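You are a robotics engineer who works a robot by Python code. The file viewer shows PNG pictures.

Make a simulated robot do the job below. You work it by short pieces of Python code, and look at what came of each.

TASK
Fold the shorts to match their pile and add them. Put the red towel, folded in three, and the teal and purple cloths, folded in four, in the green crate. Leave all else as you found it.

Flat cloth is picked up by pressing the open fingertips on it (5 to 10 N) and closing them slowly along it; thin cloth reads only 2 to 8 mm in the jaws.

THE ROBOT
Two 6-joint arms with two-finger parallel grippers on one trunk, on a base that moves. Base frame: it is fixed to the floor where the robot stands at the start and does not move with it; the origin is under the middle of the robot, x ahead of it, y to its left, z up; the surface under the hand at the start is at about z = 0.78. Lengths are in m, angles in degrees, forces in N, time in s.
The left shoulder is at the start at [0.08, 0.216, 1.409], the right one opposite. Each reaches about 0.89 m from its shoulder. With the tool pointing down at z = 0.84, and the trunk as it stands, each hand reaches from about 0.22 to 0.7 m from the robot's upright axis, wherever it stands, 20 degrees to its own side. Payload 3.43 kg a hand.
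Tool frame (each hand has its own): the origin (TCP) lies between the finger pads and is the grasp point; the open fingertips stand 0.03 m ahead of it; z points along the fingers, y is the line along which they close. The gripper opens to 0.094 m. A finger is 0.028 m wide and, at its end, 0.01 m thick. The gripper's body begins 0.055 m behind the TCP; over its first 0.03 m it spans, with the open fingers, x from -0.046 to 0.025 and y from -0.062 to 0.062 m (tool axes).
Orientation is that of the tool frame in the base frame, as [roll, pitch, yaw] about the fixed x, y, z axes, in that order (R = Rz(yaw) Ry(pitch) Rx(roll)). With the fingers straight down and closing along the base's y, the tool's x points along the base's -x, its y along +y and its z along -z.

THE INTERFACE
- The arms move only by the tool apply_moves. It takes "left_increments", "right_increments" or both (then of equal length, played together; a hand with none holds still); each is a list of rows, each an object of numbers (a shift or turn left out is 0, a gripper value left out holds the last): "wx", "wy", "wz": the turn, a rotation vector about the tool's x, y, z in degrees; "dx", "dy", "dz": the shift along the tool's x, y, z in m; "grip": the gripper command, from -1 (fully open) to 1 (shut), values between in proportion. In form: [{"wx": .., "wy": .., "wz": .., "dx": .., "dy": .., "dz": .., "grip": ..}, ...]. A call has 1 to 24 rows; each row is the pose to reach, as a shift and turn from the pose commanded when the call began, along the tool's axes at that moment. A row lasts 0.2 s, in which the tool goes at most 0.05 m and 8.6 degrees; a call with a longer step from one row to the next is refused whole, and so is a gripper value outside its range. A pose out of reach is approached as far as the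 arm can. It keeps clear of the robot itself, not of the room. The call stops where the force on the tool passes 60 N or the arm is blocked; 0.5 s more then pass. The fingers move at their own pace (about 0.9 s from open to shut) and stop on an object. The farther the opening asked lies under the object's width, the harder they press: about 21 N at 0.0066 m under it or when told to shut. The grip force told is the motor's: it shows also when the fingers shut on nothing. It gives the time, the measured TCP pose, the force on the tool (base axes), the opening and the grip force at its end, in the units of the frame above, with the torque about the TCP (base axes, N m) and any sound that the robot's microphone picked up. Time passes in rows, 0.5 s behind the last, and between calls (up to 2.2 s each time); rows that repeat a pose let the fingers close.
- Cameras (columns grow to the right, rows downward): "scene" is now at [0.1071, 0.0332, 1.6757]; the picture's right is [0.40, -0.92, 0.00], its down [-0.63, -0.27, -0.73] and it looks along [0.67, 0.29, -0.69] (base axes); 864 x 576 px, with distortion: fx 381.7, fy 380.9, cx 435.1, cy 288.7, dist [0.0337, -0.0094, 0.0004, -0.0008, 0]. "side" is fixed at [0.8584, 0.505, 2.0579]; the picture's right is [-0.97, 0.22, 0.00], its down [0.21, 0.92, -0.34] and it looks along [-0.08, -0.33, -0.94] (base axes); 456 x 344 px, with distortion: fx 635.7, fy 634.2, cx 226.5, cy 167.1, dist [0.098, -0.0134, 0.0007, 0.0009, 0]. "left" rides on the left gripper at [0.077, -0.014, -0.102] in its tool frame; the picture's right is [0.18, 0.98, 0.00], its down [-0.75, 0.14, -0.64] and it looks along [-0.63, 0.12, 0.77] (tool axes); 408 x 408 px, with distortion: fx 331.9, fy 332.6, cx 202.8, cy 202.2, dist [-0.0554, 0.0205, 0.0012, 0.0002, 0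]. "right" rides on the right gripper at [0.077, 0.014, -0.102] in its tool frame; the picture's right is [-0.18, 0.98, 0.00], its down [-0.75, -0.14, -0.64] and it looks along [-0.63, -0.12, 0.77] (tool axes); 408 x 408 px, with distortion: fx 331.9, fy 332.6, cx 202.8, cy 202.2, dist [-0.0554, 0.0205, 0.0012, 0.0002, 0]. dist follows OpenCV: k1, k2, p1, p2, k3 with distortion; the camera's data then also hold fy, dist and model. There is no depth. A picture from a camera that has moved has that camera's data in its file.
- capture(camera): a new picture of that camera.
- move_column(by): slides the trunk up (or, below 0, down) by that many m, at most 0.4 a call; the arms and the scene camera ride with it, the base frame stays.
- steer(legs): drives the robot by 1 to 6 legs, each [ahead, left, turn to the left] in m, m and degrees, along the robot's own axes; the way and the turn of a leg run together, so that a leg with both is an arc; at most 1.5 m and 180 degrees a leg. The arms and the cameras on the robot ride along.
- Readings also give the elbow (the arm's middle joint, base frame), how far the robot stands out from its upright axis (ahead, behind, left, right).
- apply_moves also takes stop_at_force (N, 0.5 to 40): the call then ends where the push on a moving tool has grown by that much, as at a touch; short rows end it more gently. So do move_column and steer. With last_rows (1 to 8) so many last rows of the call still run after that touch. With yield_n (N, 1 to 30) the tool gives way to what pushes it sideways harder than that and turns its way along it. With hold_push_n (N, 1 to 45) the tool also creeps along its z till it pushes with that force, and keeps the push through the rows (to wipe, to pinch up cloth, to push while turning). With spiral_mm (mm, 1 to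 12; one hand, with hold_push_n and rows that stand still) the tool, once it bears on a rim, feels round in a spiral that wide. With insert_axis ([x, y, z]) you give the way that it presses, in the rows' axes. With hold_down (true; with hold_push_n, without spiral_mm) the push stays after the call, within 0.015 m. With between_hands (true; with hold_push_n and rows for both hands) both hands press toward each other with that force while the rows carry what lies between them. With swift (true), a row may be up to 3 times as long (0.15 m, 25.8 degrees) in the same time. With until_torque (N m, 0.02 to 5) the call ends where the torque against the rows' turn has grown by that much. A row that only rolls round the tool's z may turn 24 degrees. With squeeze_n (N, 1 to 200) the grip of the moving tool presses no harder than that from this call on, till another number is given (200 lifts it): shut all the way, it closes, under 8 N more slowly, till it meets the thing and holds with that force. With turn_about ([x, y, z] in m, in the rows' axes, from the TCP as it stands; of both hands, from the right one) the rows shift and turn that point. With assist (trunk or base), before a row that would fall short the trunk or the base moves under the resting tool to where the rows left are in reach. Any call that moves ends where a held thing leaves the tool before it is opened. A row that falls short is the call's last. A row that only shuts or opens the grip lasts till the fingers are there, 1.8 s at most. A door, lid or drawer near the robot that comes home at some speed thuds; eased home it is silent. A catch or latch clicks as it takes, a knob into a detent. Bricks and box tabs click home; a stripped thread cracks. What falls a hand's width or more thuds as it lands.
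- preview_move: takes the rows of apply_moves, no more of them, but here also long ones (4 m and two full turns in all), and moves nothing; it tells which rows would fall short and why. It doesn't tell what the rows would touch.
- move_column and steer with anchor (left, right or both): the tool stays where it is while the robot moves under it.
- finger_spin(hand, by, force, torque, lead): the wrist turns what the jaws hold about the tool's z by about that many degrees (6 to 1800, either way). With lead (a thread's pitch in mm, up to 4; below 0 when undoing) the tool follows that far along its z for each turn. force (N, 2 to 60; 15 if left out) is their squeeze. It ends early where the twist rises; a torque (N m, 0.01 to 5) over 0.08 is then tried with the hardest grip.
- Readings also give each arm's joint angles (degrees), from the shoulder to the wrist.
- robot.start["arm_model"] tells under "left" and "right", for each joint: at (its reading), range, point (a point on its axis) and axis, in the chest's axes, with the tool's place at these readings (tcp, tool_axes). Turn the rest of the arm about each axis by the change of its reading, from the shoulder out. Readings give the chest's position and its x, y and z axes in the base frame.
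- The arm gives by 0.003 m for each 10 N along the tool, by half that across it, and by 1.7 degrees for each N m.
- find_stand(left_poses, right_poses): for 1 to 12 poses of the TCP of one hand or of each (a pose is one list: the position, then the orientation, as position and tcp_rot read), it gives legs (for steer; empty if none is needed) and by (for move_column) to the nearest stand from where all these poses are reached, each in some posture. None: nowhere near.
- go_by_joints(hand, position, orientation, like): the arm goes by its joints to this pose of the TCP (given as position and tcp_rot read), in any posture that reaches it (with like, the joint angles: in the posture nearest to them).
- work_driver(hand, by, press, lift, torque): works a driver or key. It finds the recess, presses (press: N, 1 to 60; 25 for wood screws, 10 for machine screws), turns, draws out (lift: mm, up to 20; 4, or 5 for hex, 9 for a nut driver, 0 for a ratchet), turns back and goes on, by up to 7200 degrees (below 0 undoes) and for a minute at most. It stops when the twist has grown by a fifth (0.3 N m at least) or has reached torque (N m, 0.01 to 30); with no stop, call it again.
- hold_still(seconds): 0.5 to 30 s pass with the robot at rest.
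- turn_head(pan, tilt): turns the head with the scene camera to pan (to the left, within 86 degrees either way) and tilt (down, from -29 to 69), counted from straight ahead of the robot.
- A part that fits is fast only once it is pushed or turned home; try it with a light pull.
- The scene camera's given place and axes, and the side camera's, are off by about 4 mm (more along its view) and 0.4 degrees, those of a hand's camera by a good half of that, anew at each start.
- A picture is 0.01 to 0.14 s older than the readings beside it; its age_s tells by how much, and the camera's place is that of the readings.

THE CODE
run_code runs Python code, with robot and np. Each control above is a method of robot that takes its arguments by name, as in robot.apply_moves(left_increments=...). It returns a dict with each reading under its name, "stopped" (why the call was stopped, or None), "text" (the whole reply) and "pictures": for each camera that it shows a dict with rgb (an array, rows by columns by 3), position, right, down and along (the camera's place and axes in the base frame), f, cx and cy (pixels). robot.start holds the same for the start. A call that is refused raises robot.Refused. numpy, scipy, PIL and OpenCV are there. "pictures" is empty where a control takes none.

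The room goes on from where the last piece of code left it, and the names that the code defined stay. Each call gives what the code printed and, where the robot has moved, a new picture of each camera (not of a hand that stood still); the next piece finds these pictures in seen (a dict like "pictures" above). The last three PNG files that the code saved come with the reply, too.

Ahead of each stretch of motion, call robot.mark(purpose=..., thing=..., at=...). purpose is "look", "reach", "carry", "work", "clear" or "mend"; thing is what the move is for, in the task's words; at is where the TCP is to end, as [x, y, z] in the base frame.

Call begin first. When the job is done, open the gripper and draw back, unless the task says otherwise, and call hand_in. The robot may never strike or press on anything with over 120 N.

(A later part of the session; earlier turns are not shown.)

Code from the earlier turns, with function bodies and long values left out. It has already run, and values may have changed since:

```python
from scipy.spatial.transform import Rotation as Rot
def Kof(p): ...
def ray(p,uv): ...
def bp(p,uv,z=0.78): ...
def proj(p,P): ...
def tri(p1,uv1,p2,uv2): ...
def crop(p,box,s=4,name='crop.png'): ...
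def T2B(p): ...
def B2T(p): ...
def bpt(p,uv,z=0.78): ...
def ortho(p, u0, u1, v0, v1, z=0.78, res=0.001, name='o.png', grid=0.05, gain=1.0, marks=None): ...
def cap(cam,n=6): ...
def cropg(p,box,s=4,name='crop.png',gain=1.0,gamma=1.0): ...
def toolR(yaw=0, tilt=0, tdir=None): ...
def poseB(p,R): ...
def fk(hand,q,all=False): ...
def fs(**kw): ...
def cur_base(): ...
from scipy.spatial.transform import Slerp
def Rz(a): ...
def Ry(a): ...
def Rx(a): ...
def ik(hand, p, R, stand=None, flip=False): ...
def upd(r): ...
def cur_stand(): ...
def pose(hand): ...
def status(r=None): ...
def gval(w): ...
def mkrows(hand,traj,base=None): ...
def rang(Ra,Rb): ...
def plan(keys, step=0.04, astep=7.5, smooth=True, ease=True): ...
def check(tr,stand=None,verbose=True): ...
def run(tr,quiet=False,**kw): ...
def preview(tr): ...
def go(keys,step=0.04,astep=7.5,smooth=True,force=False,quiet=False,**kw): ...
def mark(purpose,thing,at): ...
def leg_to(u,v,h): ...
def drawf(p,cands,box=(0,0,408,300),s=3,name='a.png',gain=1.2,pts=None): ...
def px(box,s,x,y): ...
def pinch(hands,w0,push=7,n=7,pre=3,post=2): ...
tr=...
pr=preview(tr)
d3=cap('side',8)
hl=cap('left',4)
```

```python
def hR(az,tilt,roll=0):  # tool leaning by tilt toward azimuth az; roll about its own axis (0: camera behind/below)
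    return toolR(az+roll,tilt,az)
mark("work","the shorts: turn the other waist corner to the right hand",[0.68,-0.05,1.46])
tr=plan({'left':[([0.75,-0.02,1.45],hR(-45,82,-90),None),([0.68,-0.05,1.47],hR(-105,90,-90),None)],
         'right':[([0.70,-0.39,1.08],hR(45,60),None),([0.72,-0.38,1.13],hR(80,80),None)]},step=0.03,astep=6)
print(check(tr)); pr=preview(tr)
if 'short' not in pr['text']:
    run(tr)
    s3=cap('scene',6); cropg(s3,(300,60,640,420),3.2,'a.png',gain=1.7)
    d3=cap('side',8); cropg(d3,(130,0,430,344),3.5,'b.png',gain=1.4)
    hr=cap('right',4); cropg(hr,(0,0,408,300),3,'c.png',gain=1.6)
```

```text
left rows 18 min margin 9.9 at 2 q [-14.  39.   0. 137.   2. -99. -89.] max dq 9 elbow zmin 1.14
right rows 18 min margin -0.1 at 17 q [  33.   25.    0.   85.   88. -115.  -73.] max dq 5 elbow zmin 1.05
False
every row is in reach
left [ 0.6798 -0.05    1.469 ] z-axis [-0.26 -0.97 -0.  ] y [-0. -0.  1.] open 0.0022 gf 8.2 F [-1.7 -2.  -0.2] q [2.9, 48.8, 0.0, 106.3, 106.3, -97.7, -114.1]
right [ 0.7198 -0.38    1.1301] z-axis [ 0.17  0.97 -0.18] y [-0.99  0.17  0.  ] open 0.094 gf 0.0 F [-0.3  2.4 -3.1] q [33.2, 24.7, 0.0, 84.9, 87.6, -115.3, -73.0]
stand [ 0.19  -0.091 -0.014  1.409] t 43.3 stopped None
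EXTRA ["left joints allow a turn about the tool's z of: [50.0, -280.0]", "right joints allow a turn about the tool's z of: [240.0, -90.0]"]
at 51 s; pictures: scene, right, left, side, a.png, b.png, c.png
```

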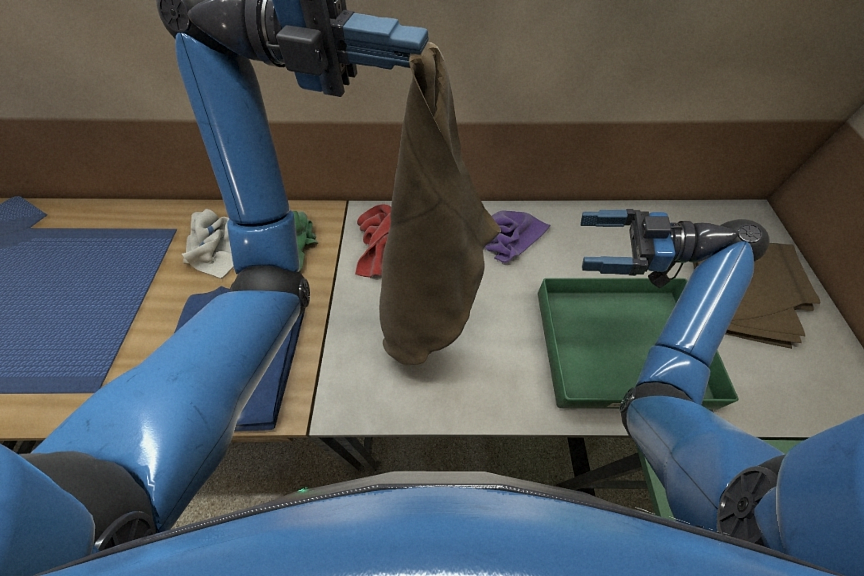

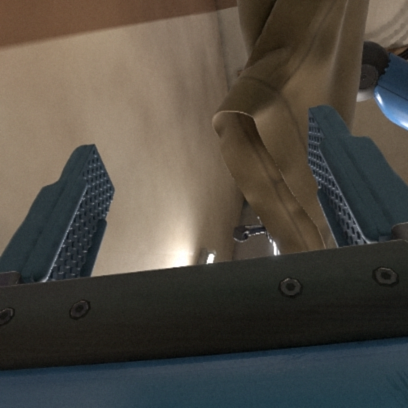

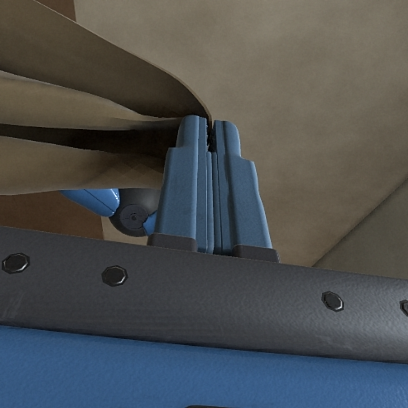

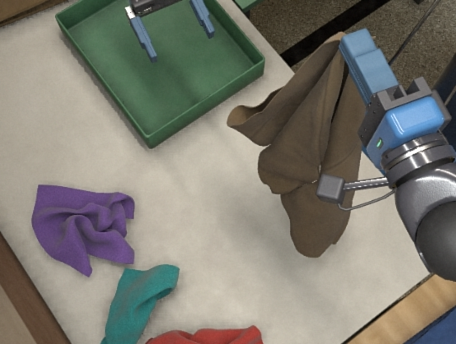

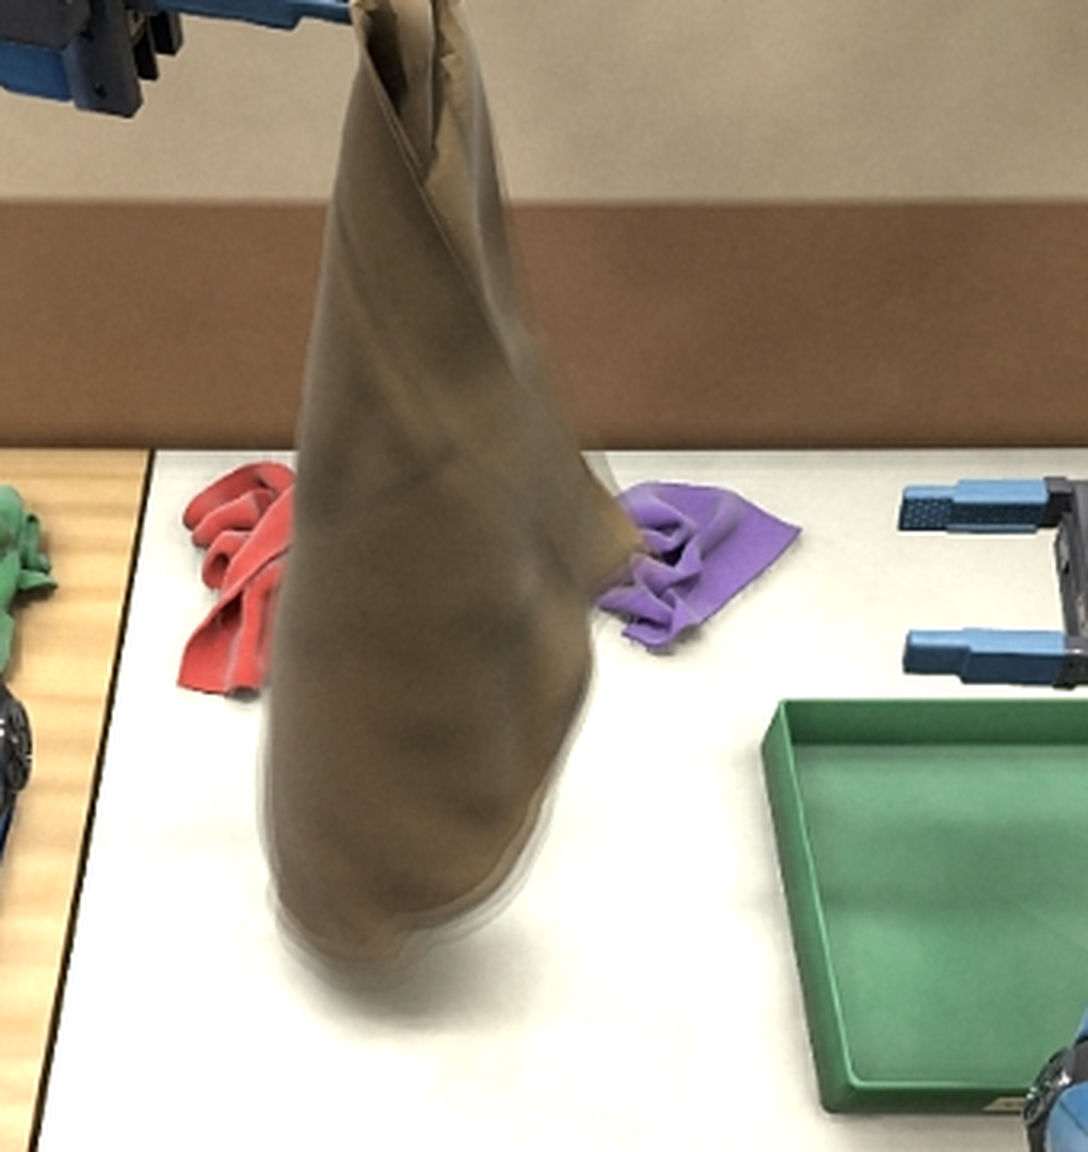

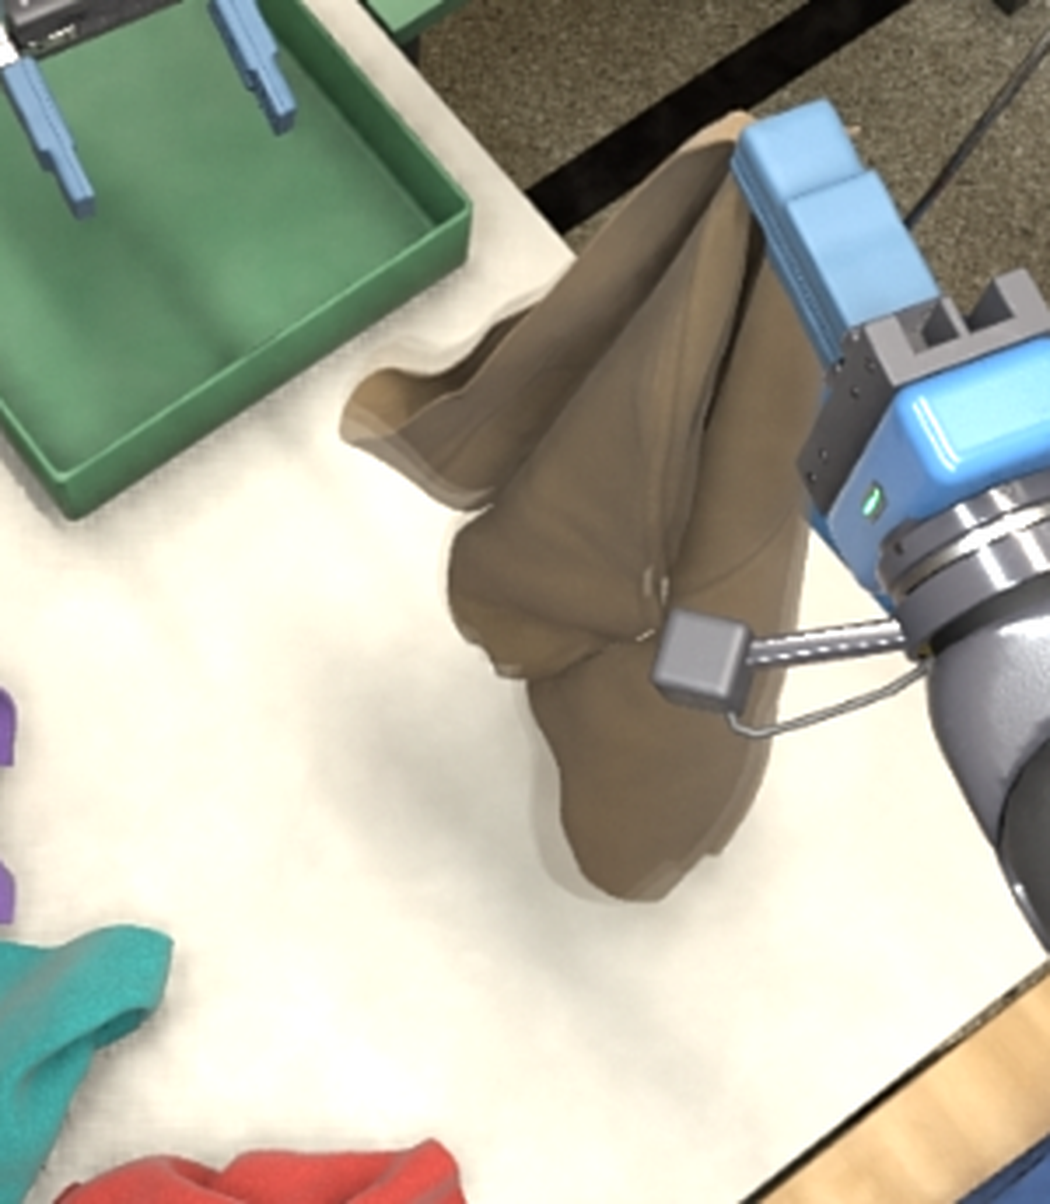

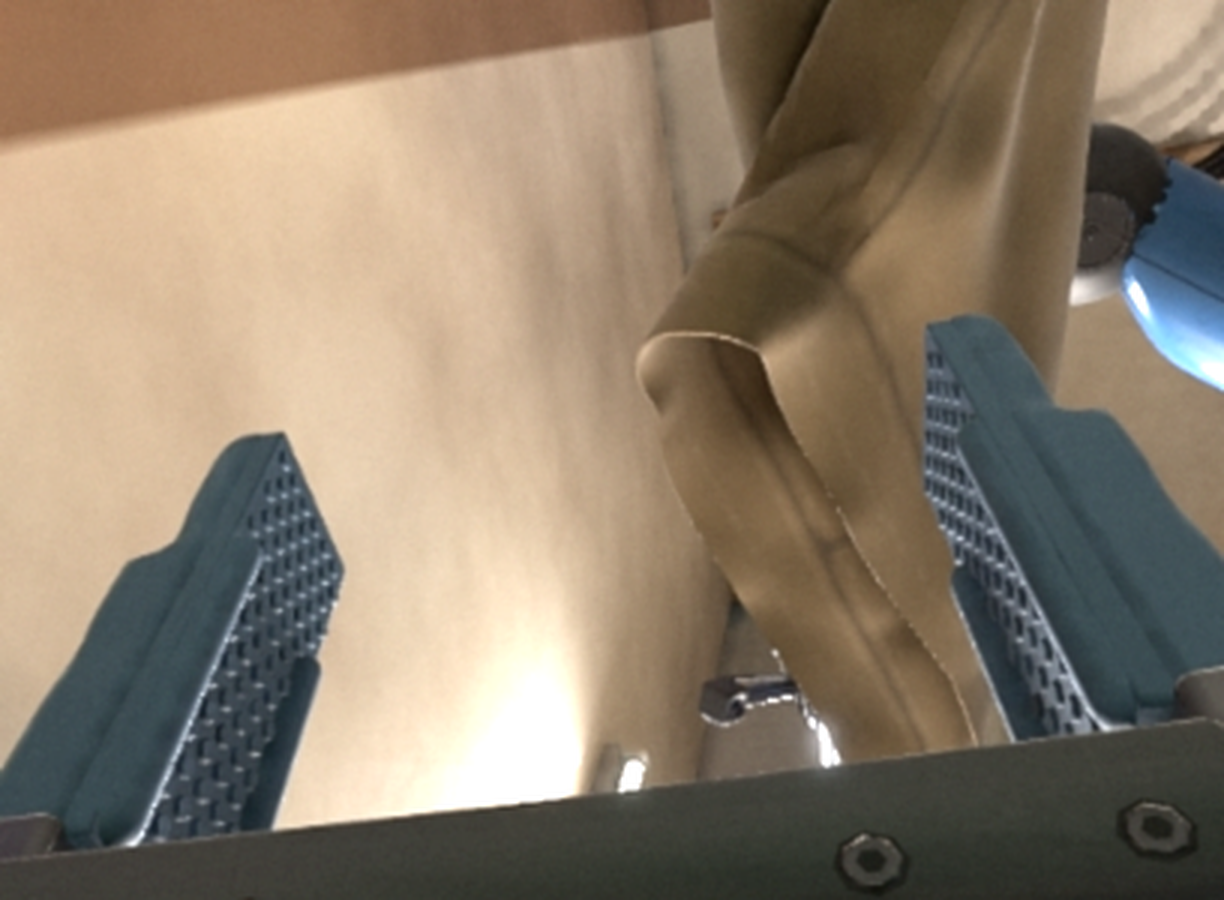

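```python
s3=cap('scene',6); d3=cap('side',6); hr=cap('right',4)
cropg(s3,(430,150,530,270),10,'a.png',gain=2.2)
cropg(d3,(215,70,305,160),12,'b.png',gain=1.6)
cropg(hr,(190,40,340,260),5,'c.png',gain=1.6)
```

```text
at 51 s; pictures: a.png, b.png, c.png
```

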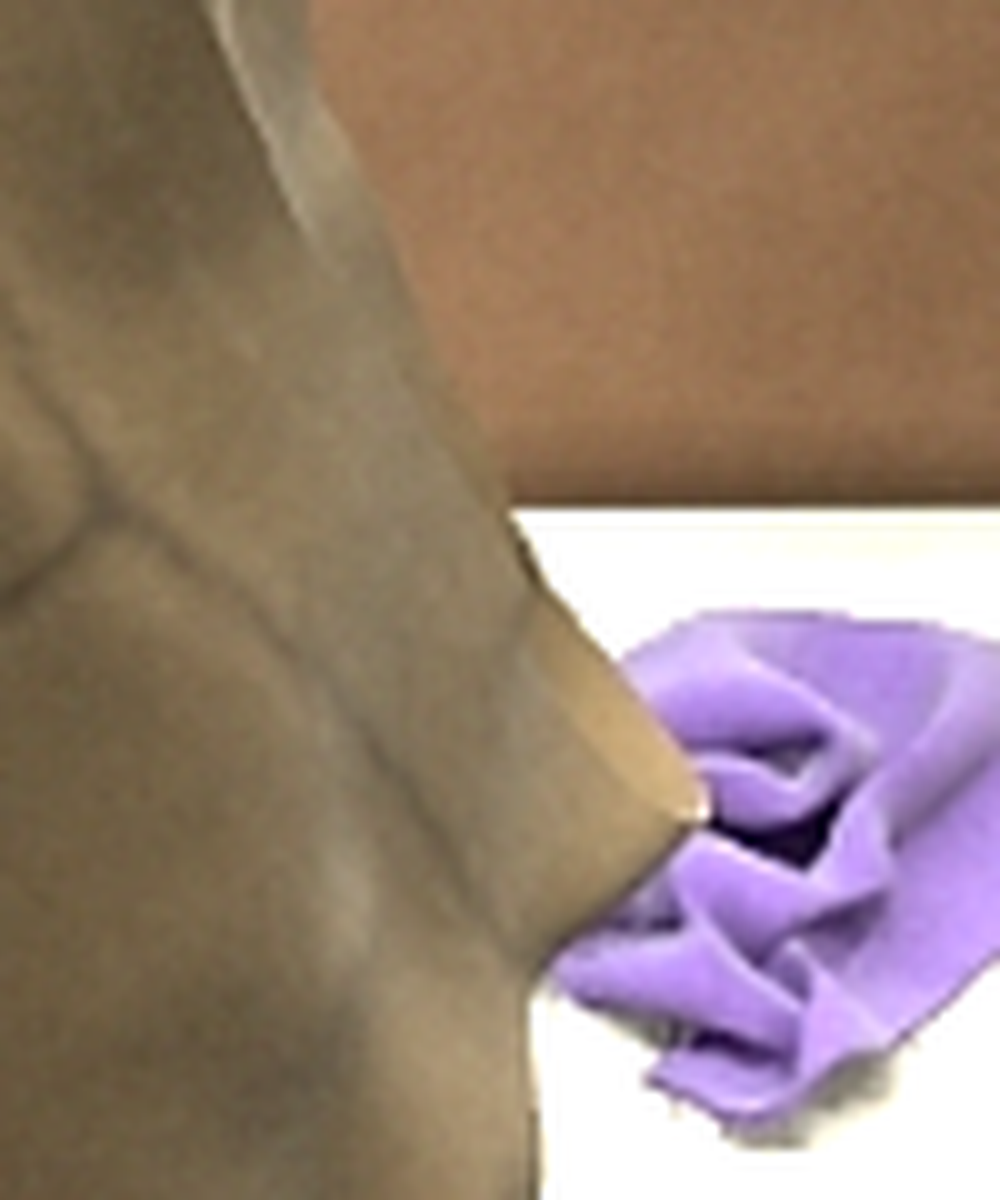

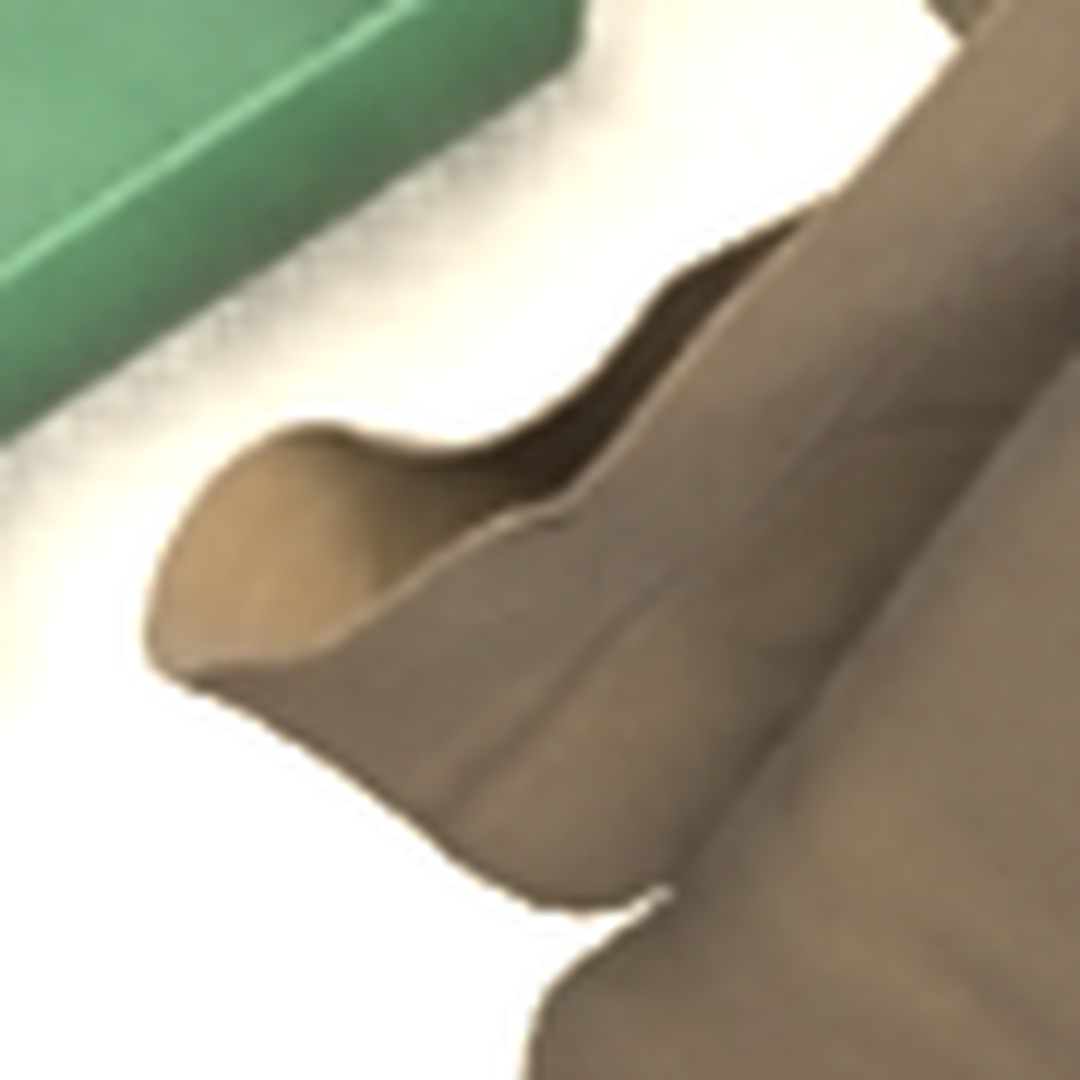

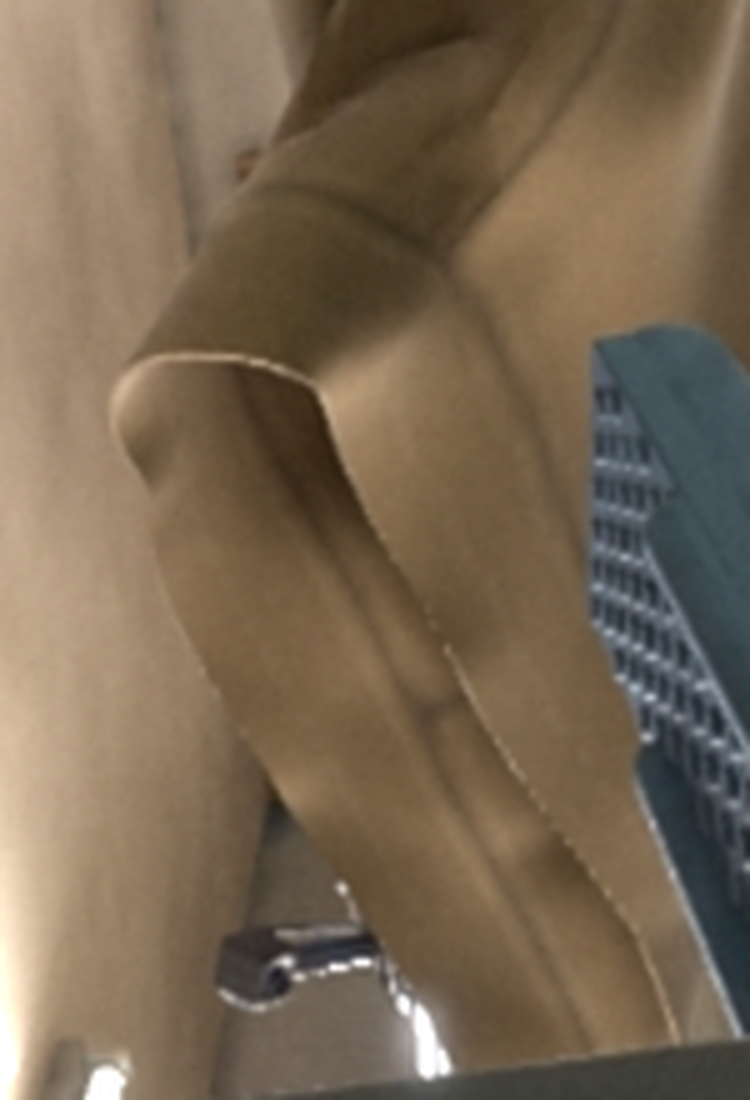

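```python
def dens(pts,n=30):
    pts=np.array(pts,float); return np.concatenate([np.linspace(a,b,n,endpoint=False) for a,b in zip(pts[:-1],pts[1:])]+[pts[-1:]])
def match(p1,uv1,p2,curve):
    d1=ray(p1,uv1)[0]; D=ray(p2,curve); n=np.cross(d1,D); n/=np.linalg.norm(n,axis=1)[:,None]
    e=n@(p2['position']-p1['position']); idx=[i for i in range(len(e)-1) if e[i]*e[i+1]<=0] or [int(np.abs(e).argmin())]
    return [(B2T(tri(p1,uv1,p2,curve[i])[0]).round(3).tolist(),round(abs(e[i]),4)) for i in idx]
cs=dens([px((215,70),12,*q) for q in [(830,195),(680,275),(590,370),(480,445),(400,440),(320,425),(240,455),(175,535),(147,630),(180,668),(300,660),(400,585),(510,515),(570,490),(680,350),(820,210),(960,45)]])
csc=dens([px((430,150),10,*q) for q in [(210,0),(270,140),(330,270),(440,440),(520,560),(530,660),(600,760),(690,825),(710,800),(640,690),(545,590)]])
for q in [(630,925),(520,780),(440,630),(380,530),(335,440),(320,388),(260,363),(200,355),(140,365),(113,410),(130,460),(155,510),(165,590),(215,690)]:
    uv=px((190,40),5,*q); print(q,'side',match(hr,uv,d3,cs),'\n      scene',match(hr,uv,s3,csc))
cl=dens([px((430,150),10,*q) for q in [(0,330),(100,500),(250,610),(370,740),(470,900),(530,975)]])
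for q in [(450,270),(500,360),(550,460),(585,560)]:
    print('band line',q,match(hr,px((190,40),5,*q),s3,cl))
```

```text
(630, 925) side [([0.67, -0.148, 1.304], np.float64(0.0172))] 
      scene [([0.661, -0.124, 1.327], np.float64(0.0001))]
(520, 780) side [([0.686, -0.15, 1.268], np.float64(0.0007))] 
      scene [([0.686, -0.146, 1.27], np.float64(0.0002))]
(440, 630) side [([0.7, -0.167, 1.221], np.float64(0.0)), ([0.701, -0.159, 1.225], np.float64(0.0005))] 
      scene [([0.701, -0.162, 1.224], np.float64(0.0004)), ([0.7, -0.174, 1.218], np.float64(0.0001))]
(380, 530) side [([0.71, -0.174, 1.195], np.float64(0.0003)), ([0.711, -0.161, 1.2], np.float64(0.0004))] 
      scene [([0.71, -0.169, 1.197], np.float64(0.0003)), ([0.709, -0.189, 1.19], np.float64(0.0003))]
(335, 440) side [([0.715, -0.188, 1.171], np.float64(0.0001)), ([0.717, -0.17, 1.177], np.float64(0.0004))] 
      scene [([0.716, -0.18, 1.174], np.float64(0.0003)), ([0.714, -0.199, 1.168], np.float64(0.0002))]
(320, 388) side [([0.716, -0.197, 1.159], np.float64(0.0001)), ([0.718, -0.175, 1.165], np.float64(0.0))] 
      scene [([0.716, -0.195, 1.159], np.float64(0.0001)), ([0.716, -0.199, 1.158], np.float64(0.0002))]
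(260, 363) side [([0.725, -0.206, 1.151], np.float64(0.0003)), ([0.729, -0.177, 1.158], np.float64(0.0001))] 
      scene [([0.727, -0.189, 1.155], np.float64(0.0)), ([0.725, -0.203, 1.151], np.float64(0.0001))]
(200, 355) side [([0.735, -0.206, 1.148], np.float64(0.0003)), ([0.74, -0.177, 1.155], np.float64(0.0004))] 
      scene [([0.739, -0.181, 1.154], np.float64(0.0001)), ([0.736, -0.201, 1.149], np.float64(0.0002))]
(140, 365) side [([0.747, -0.198, 1.15], np.float64(0.0001)), ([0.75, -0.184, 1.154], np.float64(0.0003))] 
      scene [([0.753, -0.174, 1.157], np.float64(0.0001)), ([0.748, -0.195, 1.151], np.float64(0.0004))]
(113, 410) side [([0.755, -0.19, 1.16], np.float64(0.0003))] 
      scene [([0.76, -0.172, 1.166], np.float64(0.0002)), ([0.758, -0.18, 1.163], np.float64(0.0001))]
(130, 460) side [([0.754, -0.19, 1.17], np.float64(0.0001)), ([0.757, -0.178, 1.174], np.float64(0.0004))] 
      scene [([0.759, -0.169, 1.177], np.float64(0.0004))]
(155, 510) side [([0.75, -0.191, 1.18], np.float64(0.0)), ([0.755, -0.17, 1.188], np.float64(0.0004))] 
      scene [([0.757, -0.162, 1.191], np.float64(0.0001))]
(165, 590) side [([0.752, -0.186, 1.199], np.float64(0.0001)), ([0.758, -0.16, 1.21], np.float64(0.0001))] 
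      scene [([0.761, -0.146, 1.216], np.float64(0.0003))]
(215, 690) side [([0.747, -0.178, 1.226], np.float64(0.0001)), ([0.753, -0.149, 1.24], np.float64(0.0001))] 
      scene [([0.757, -0.13, 1.25], np.float64(0.0003))]
band line (450, 270) [([0.693, -0.169, 1.148], np.float64(0.0001))]
band line (500, 360) [([0.685, -0.161, 1.168], np.float64(0.0003))]
band line (550, 460) [([0.676, -0.152, 1.192], np.float64(0.0005))]
band line (585, 560) [([0.67, -0.142, 1.219], np.float64(0.0002))]
at 51 s; pictures: none, as the robot has not moved
```

```python
def unit(a): a=np.array(a,float); return a/np.linalg.norm(a)
def frame(z,y):
    z=unit(z); y=unit(np.array(y)-np.dot(y,z)*z); return np.stack([np.cross(y,z),y,z],1)
t_=unit([-0.006,0.025,0.037]); d_=np.array([-0.023,0.027,-0.011]); d_=unit(d_-d_@t_*t_); n_=np.cross(d_,t_); print(t_,d_,n_)
seam=np.array([0.716,-0.196,1.159]); tipL=pose('left')[0]+pose('left')[1][:,2]*0.03
out=[]
for da in [0,-10,-20,-30]:
  for du in [-0.1,-0.05,0,0.05]:
    for dv in [-0.1,-0.05,0,0.05,0.1,0.15]:
      sh=np.array([du,dv,0]); RL=hR(-105+da,90,-90); pl=tipL+sh-RL[:,2]*0.03
      ml=ik('left',pl,RL)[1]
      if ml<2: continue
      best=None
      for ph in [0,10,20,30,40]:
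        for off in [0,10,20]:
          z=Rz(da)@((d_*np.cos(np.radians(ph))+t_*np.sin(np.radians(ph)))*np.cos(np.radians(off))+n_*np.sin(np.radians(off)))
          R=frame(z,Rz(da)@-n_); g=tipL+sh+Rz(da)@(seam+t_*0.02+d_*0.014-tipL)-z*0.03
          m=min(ik('right',g,R)[1],ik('right',g-z*0.05,R)[1])
          if m>1 and (best is None or ph+off*1.2<best[0]): best=(ph+off*1.2,ph,off,round(m))
      if best: out.append((best[0]+np.hypot(du,dv)*60+abs(da)*0.2,da,du,dv,round(ml),best))
for o in sorted(out)[:12]: print(o)
print([o for o in out if o[1]==0 and o[2]==0 and o[3]==0])
```

```text
[-0.13316903  0.55487095  0.82120901] [-0.60513547  0.61068717 -0.51075654] [ 0.78490577  0.56495965 -0.25444748]
(np.float64(34.48528137423857), -30, -0.1, 0.1, 4, (20.0, 20, 0, 4))
(np.float64(34.81665382639197), -20, -0.1, 0.15, 6, (20.0, 20, 0, 4))
(np.float64(40.70820393249937), -20, -0.05, 0.1, 4, (30.0, 30, 0, 4))
(np.float64(41.0), -10, 0, 0.15, 2, (30.0, 30, 0, 1))
(np.float64(41.48683298050514), -10, -0.05, 0.15, 6, (30.0, 30, 0, 2))
(np.float64(42.48528137423857), -20, -0.1, 0.1, 9, (30.0, 30, 0, 4))
(np.float64(42.70820393249937), -30, -0.1, 0.05, 7, (30.0, 30, 0, 3))
(np.float64(42.81665382639197), -10, -0.1, 0.15, 10, (30.0, 30, 0, 3))
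(np.float64(47.0), -20, 0, 0.05, 3, (40.0, 40, 0, 3))
(np.float64(48.242640687119284), -20, -0.05, 0.05, 7, (40.0, 40, 0, 2))
(np.float64(49.0), -30, -0.05, 0, 4, (40.0, 40, 0, 3))
(np.float64(50.0), -10, 0, 0.1, 6, (42.0, 30, 10, 3))
[]
at 51 s; pictures: none, as the robot has not moved
```

```python
da=-20; sh=np.array([-0.09,0.14,0]); RL=hR(-105+da,90,-90); pl=tipL+sh-RL[:,2]*0.03
ph=22; z=Rz(da)@(d_*np.cos(np.radians(ph))+t_*np.sin(np.radians(ph))); RR=frame(z,Rz(da)@-n_)
g=tipL+sh+Rz(da)@(seam+t_*0.02+d_*0.014-tipL)-z*0.03
print(pl,g,RR.round(2),ik('right',g,RR)[:2])
mark("reach","the other waist corner of the shorts",g)
tr=plan({'left':[(pl,RL,None)],'right':[(g-z*0.075,RR,gval(0.036))]},step=0.018,astep=4)
print(check(tr)); pr=preview(tr)
if 'short' not in pr['text']:
    run(tr)
```

```text
[0.59917502 0.08564582 1.46889528] [ 0.58884062 -0.06981964  1.17325164] [[-0.19 -0.93 -0.31]
 [-0.23 -0.26  0.94]
 [-0.95  0.25 -0.17]] (array([  -6.63360716,   10.32726   ,    0.        ,  113.83723153,
         88.49694721, -104.96004604,  -42.05781642]), np.float64(10.039953957235696))
left rows 15 min margin 5.6 at 14 q [  16.   49.    0.  106.  138. -109. -107.] max dq 2 elbow zmin 1.20
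right rows 15 min margin -2.0 at 5 q [  24.   19.    0.   99.   91. -117.  -59.] max dq 3 elbow zmin 1.07
False
right hand would fall short: row 3, 4, 5, 6, 7, 8, 9 (row 3: joint 5 at its end (1 is at the shoulder); short by 0.018 m and 3.0 degrees; another posture of the arm reaches the last pose; with assist the robot looks for a place from which the rows are in reach)
at 51 s; pictures: scene, side
```

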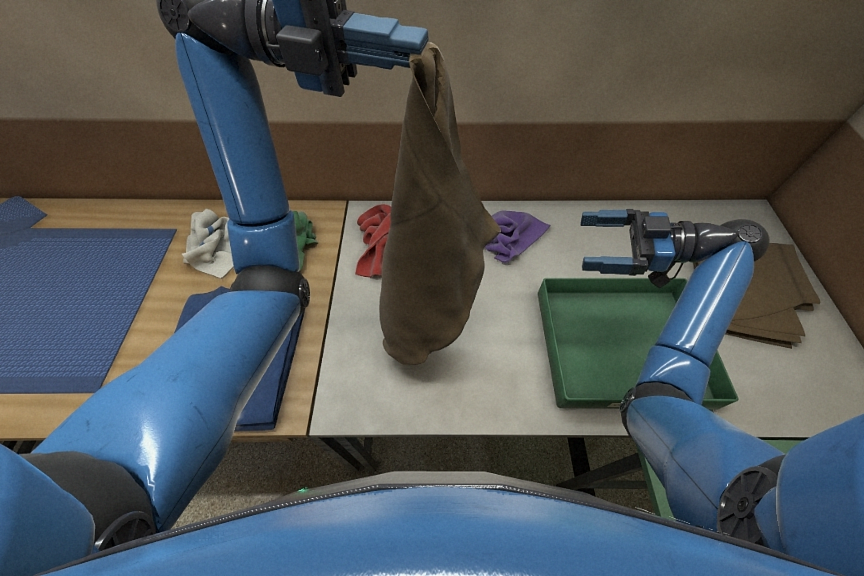

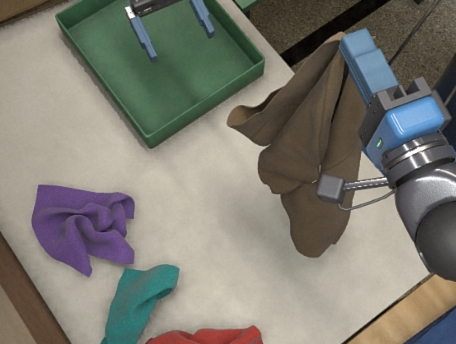

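```python
def slerp(Ra,Rb,t): return Slerp([0,1],Rot.from_matrix([Ra,Rb]))(t).as_matrix()
pL,RL0=pose('left'); pR,RR0=pose('right')
tr=plan({'left':[((pL+pl)/2+[0,0.02,0],slerp(RL0,RL,0.6),None),(pl,RL,None)],'right':[((pR+g-z*0.075)/2,slerp(RR0,RR,0.2),gval(0.036)),(g-z*0.075,RR,None)]},step=0.018,astep=5)
print(check(tr)); pr=preview(tr)
if 'short' not in pr['text']:
    run(tr)
```

```text
left rows 15 min margin 5.6 at 14 q [  16.   49.    0.  106.  138. -109. -107.] max dq 3 elbow zmin 1.20
right rows 15 min margin -0.1 at 0 q [  32.   24.    0.   87.   88. -115.  -72.] max dq 4 elbow zmin 1.07
False
every row is in reach
left [0.5989 0.0853 1.4687] z-axis [-0.57 -0.82 -0.  ] y [ 0. -0.  1.] open 0.0022 gf 7.8 F [ 2.7 -2.8 -2. ] q [16.1, 48.6, 0.0, 106.3, 138.2, -109.3, -106.4]
right [ 0.6124 -0.1402  1.186 ] z-axis [-0.31  0.94 -0.16] y [-0.93 -0.26  0.25] open 0.0356 gf 0.1 F [-1.3  1.5 -1.7] q [3.7, 14.4, 0.0, 110.8, 94.9, -113.2, -41.0]
stand [ 0.19  -0.091 -0.014  1.409] t 54.3 stopped None
EXTRA ["left joints allow a turn about the tool's z of: [60.0, -270.0]", "right joints allow a turn about the tool's z of: [210.0, -130.0]"]
at 55 s; pictures: scene, right, left, side
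```

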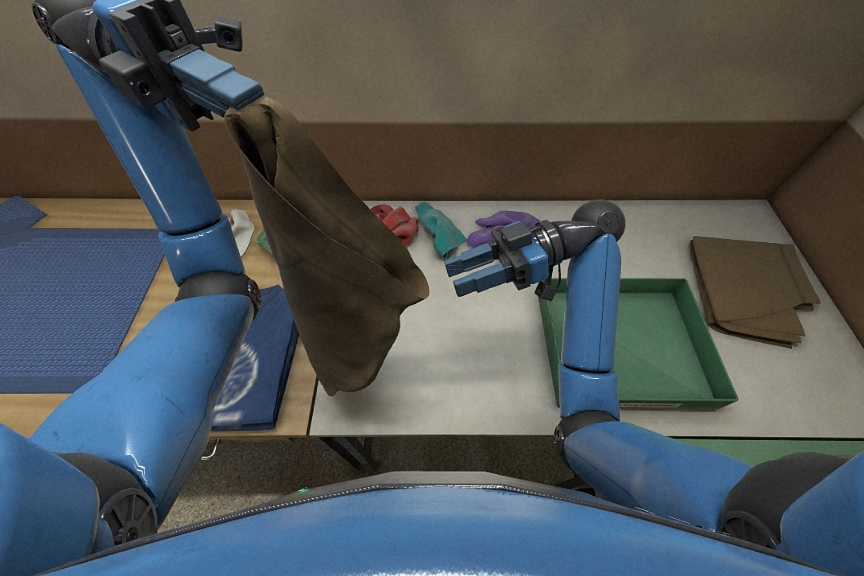

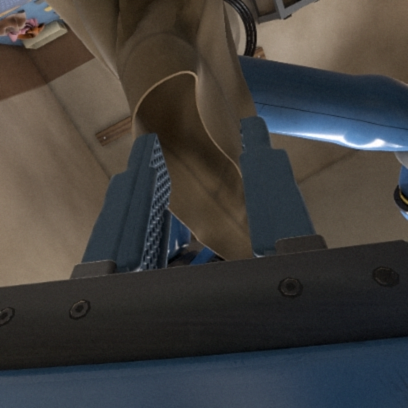

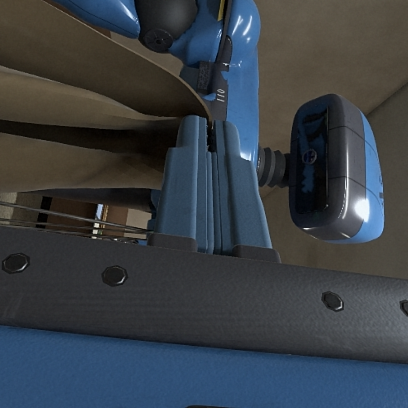

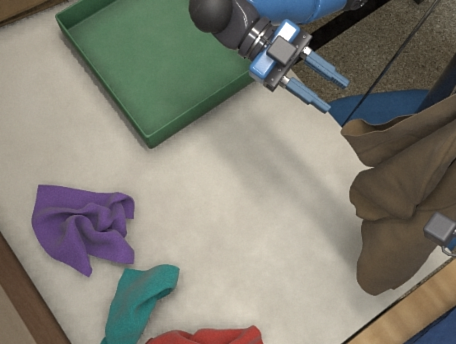

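```python
def settle(maxn=12):
    t=None
    for i in range(maxn):
        r=robot.capture(camera='side'); s=r['text'].split('\n')[0]
        if s==t: break
        t=s
    return t
print(settle())
s3=cap('scene',6); d3=cap('side',6); hr=cap('right',4)
cropg(s3,(370,220,470,330),10,'a.png',gain=2.2)
cropg(d3,(325,85,415,175),12,'b.png',gain=1.6)
cropg(hr,(110,0,290,260),4,'c.png',gain=1.8)
```

```text
taken
at 61 s; pictures: a.png, b.png, c.png
```

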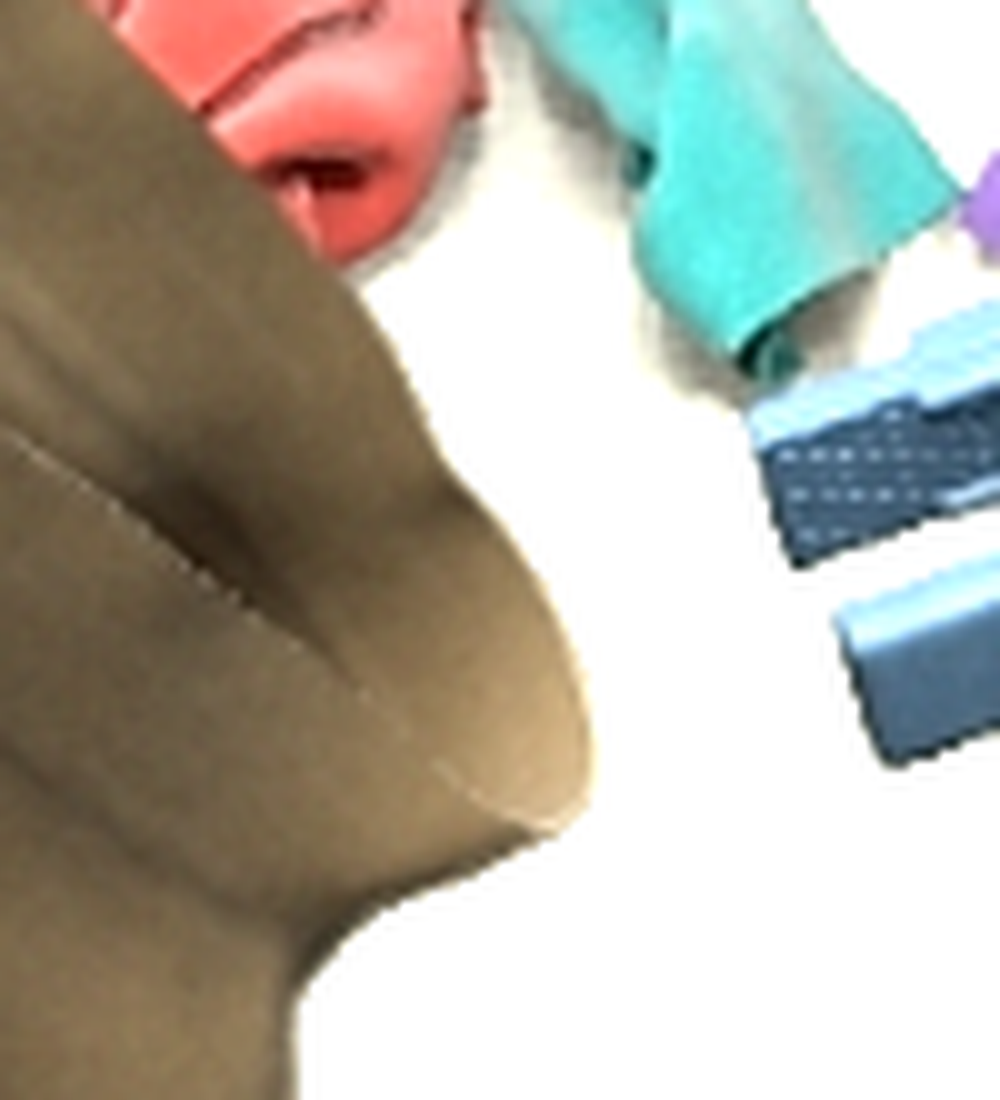

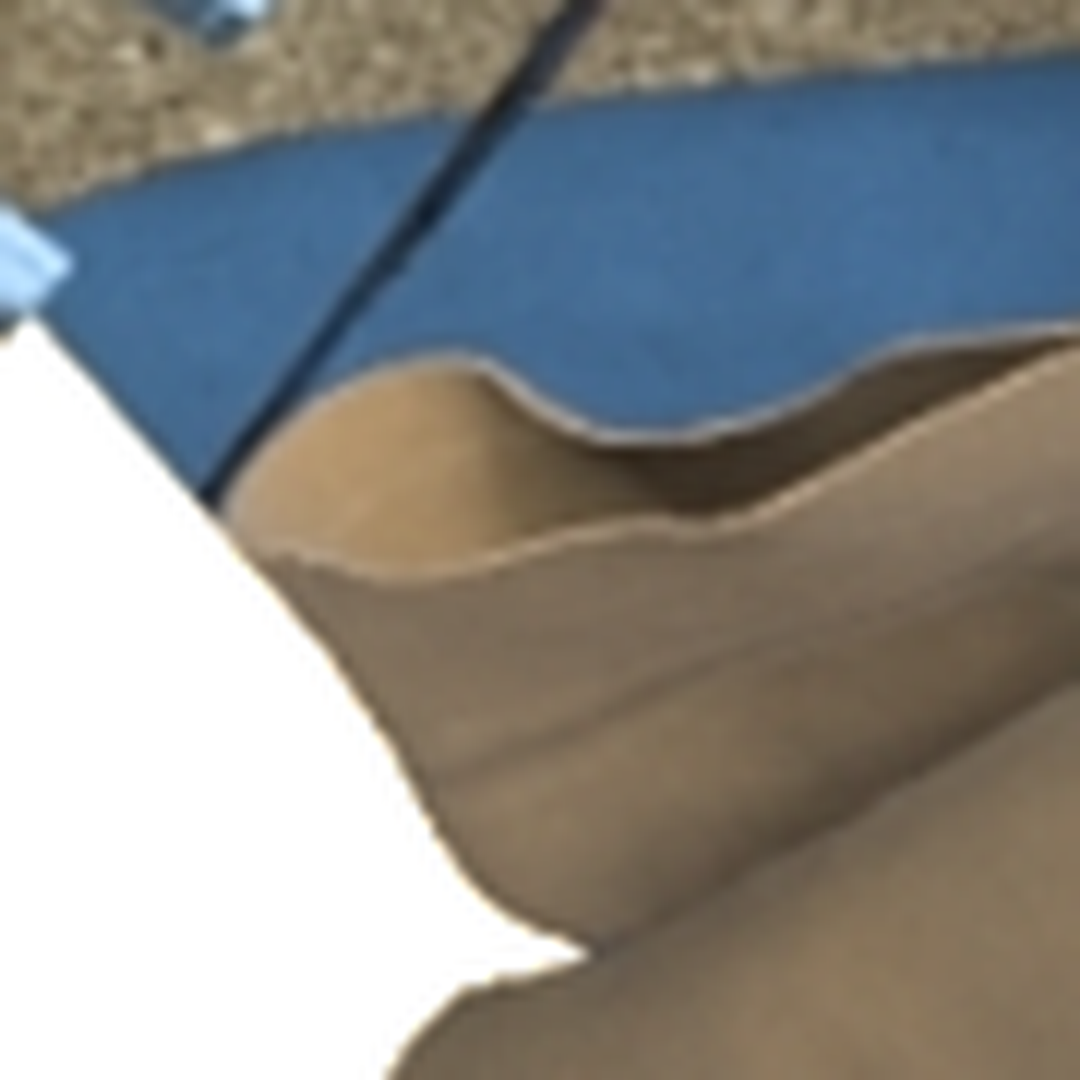

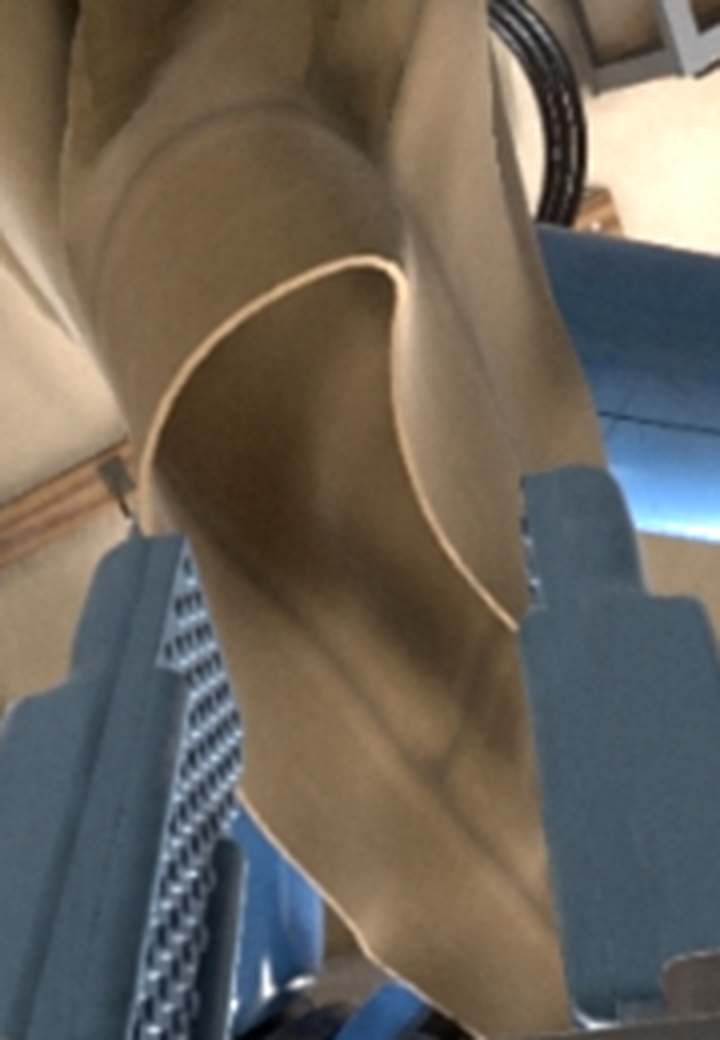

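```python
print(repr(robot.capture(camera='side')['text']))
csc=dens([px((370,220),10,*q) for q in [(0,425),(130,520),(260,610),(365,695),(440,765),(500,810),(550,830),(585,790),(593,740),(570,640),(520,550),(450,475),(410,385),(355,290)]])
pR,RR=pose('right')
for q in [(515,628),(460,565),(420,495),(398,420),(395,350),(402,290),(370,261),(300,280),(230,325),(175,390),(148,470)]:
    m=match(hr,px((110,0),4,*q),s3,csc); print(q,[(x[0],(RR.T@(np.array(x[0])-pR)).round(3).tolist()) for x in m])
```

```text
'taken'
(515, 628) [([0.575, -0.032, 1.227], [-0.057, 0.016, 0.106]), ([0.583, -0.076, 1.208], [-0.03, 0.016, 0.066])]
(460, 565) [([0.58, -0.037, 1.209], [-0.039, 0.009, 0.103]), ([0.587, -0.078, 1.195], [-0.018, 0.009, 0.065])]
(420, 495) [([0.583, -0.044, 1.193], [-0.023, 0.004, 0.098]), ([0.588, -0.079, 1.183], [-0.006, 0.006, 0.065])]
(398, 420) [([0.582, -0.052, 1.179], [-0.008, 0.003, 0.093]), ([0.587, -0.08, 1.172], [0.004, 0.004, 0.067])]
(395, 350) [([0.58, -0.061, 1.168], [0.005, 0.005, 0.087]), ([0.583, -0.08, 1.164], [0.013, 0.006, 0.069])]
(402, 290) [([0.577, -0.071, 1.159], [0.017, 0.008, 0.08]), ([0.578, -0.076, 1.159], [0.018, 0.008, 0.075])]
(370, 261) [([0.58, -0.072, 1.154], [0.021, 0.004, 0.079]), ([0.581, -0.075, 1.154], [0.022, 0.004, 0.076])]
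(300, 280) [([0.588, -0.06, 1.153], [0.018, -0.007, 0.088]), ([0.591, -0.08, 1.151], [0.024, -0.005, 0.069])]
(230, 325) [([0.599, -0.049, 1.155], [0.011, -0.019, 0.095]), ([0.601, -0.08, 1.152], [0.021, -0.014, 0.065])]
(175, 390) [([0.61, -0.033, 1.162], [-0.001, -0.032, 0.105]), ([0.611, -0.077, 1.156], [0.014, -0.023, 0.065])]
(148, 470) [([0.62, -0.011, 1.175], [-0.02, -0.044, 0.121]), ([0.619, -0.071, 1.165], [0.003, -0.03, 0.066])]
at 61 s; pictures: none, as the robot has not moved
```

```python
g=pR+RR@np.array([-0.003,0.006,0.080])
mark("reach","the other waist corner of the shorts",g)
tr=plan({'right':[(pR+RR@np.array([-0.003,0.005,0.04]),RR,None),(g,RR,None)]},step=0.02)
tr['right']+= [(g,RR,1.0)]
r=run(tr)
hr=cap('right',2); cropg(hr,(60,0,340,260),4,'c.png',gain=1.8)
```

```text
left [0.599  0.0855 1.4687] z-axis [-0.57 -0.82 -0.  ] y [ 0. -0.  1.] open 0.0022 gf 8.6 F [ 1.5 -2.9 -1.7] q [16.0, 48.6, 0.0, 106.3, 138.1, -109.3, -106.4]
right [ 0.5828 -0.066   1.1774] z-axis [-0.31  0.94 -0.16] y [-0.93 -0.26  0.25] open 0.0022 gf 21.5 F [-0.3  0.8 -1.7] q [-7.3, 9.9, 0.0, 115.4, 88.5, -104.3, -41.2]
stand [ 0.19  -0.09  -0.014  1.409] t 63.5 stopped None
EXTRA ["right joints allow a turn about the tool's z of: [210.0, -130.0]"]
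at 65 s; pictures: scene, right, side, c.png
```

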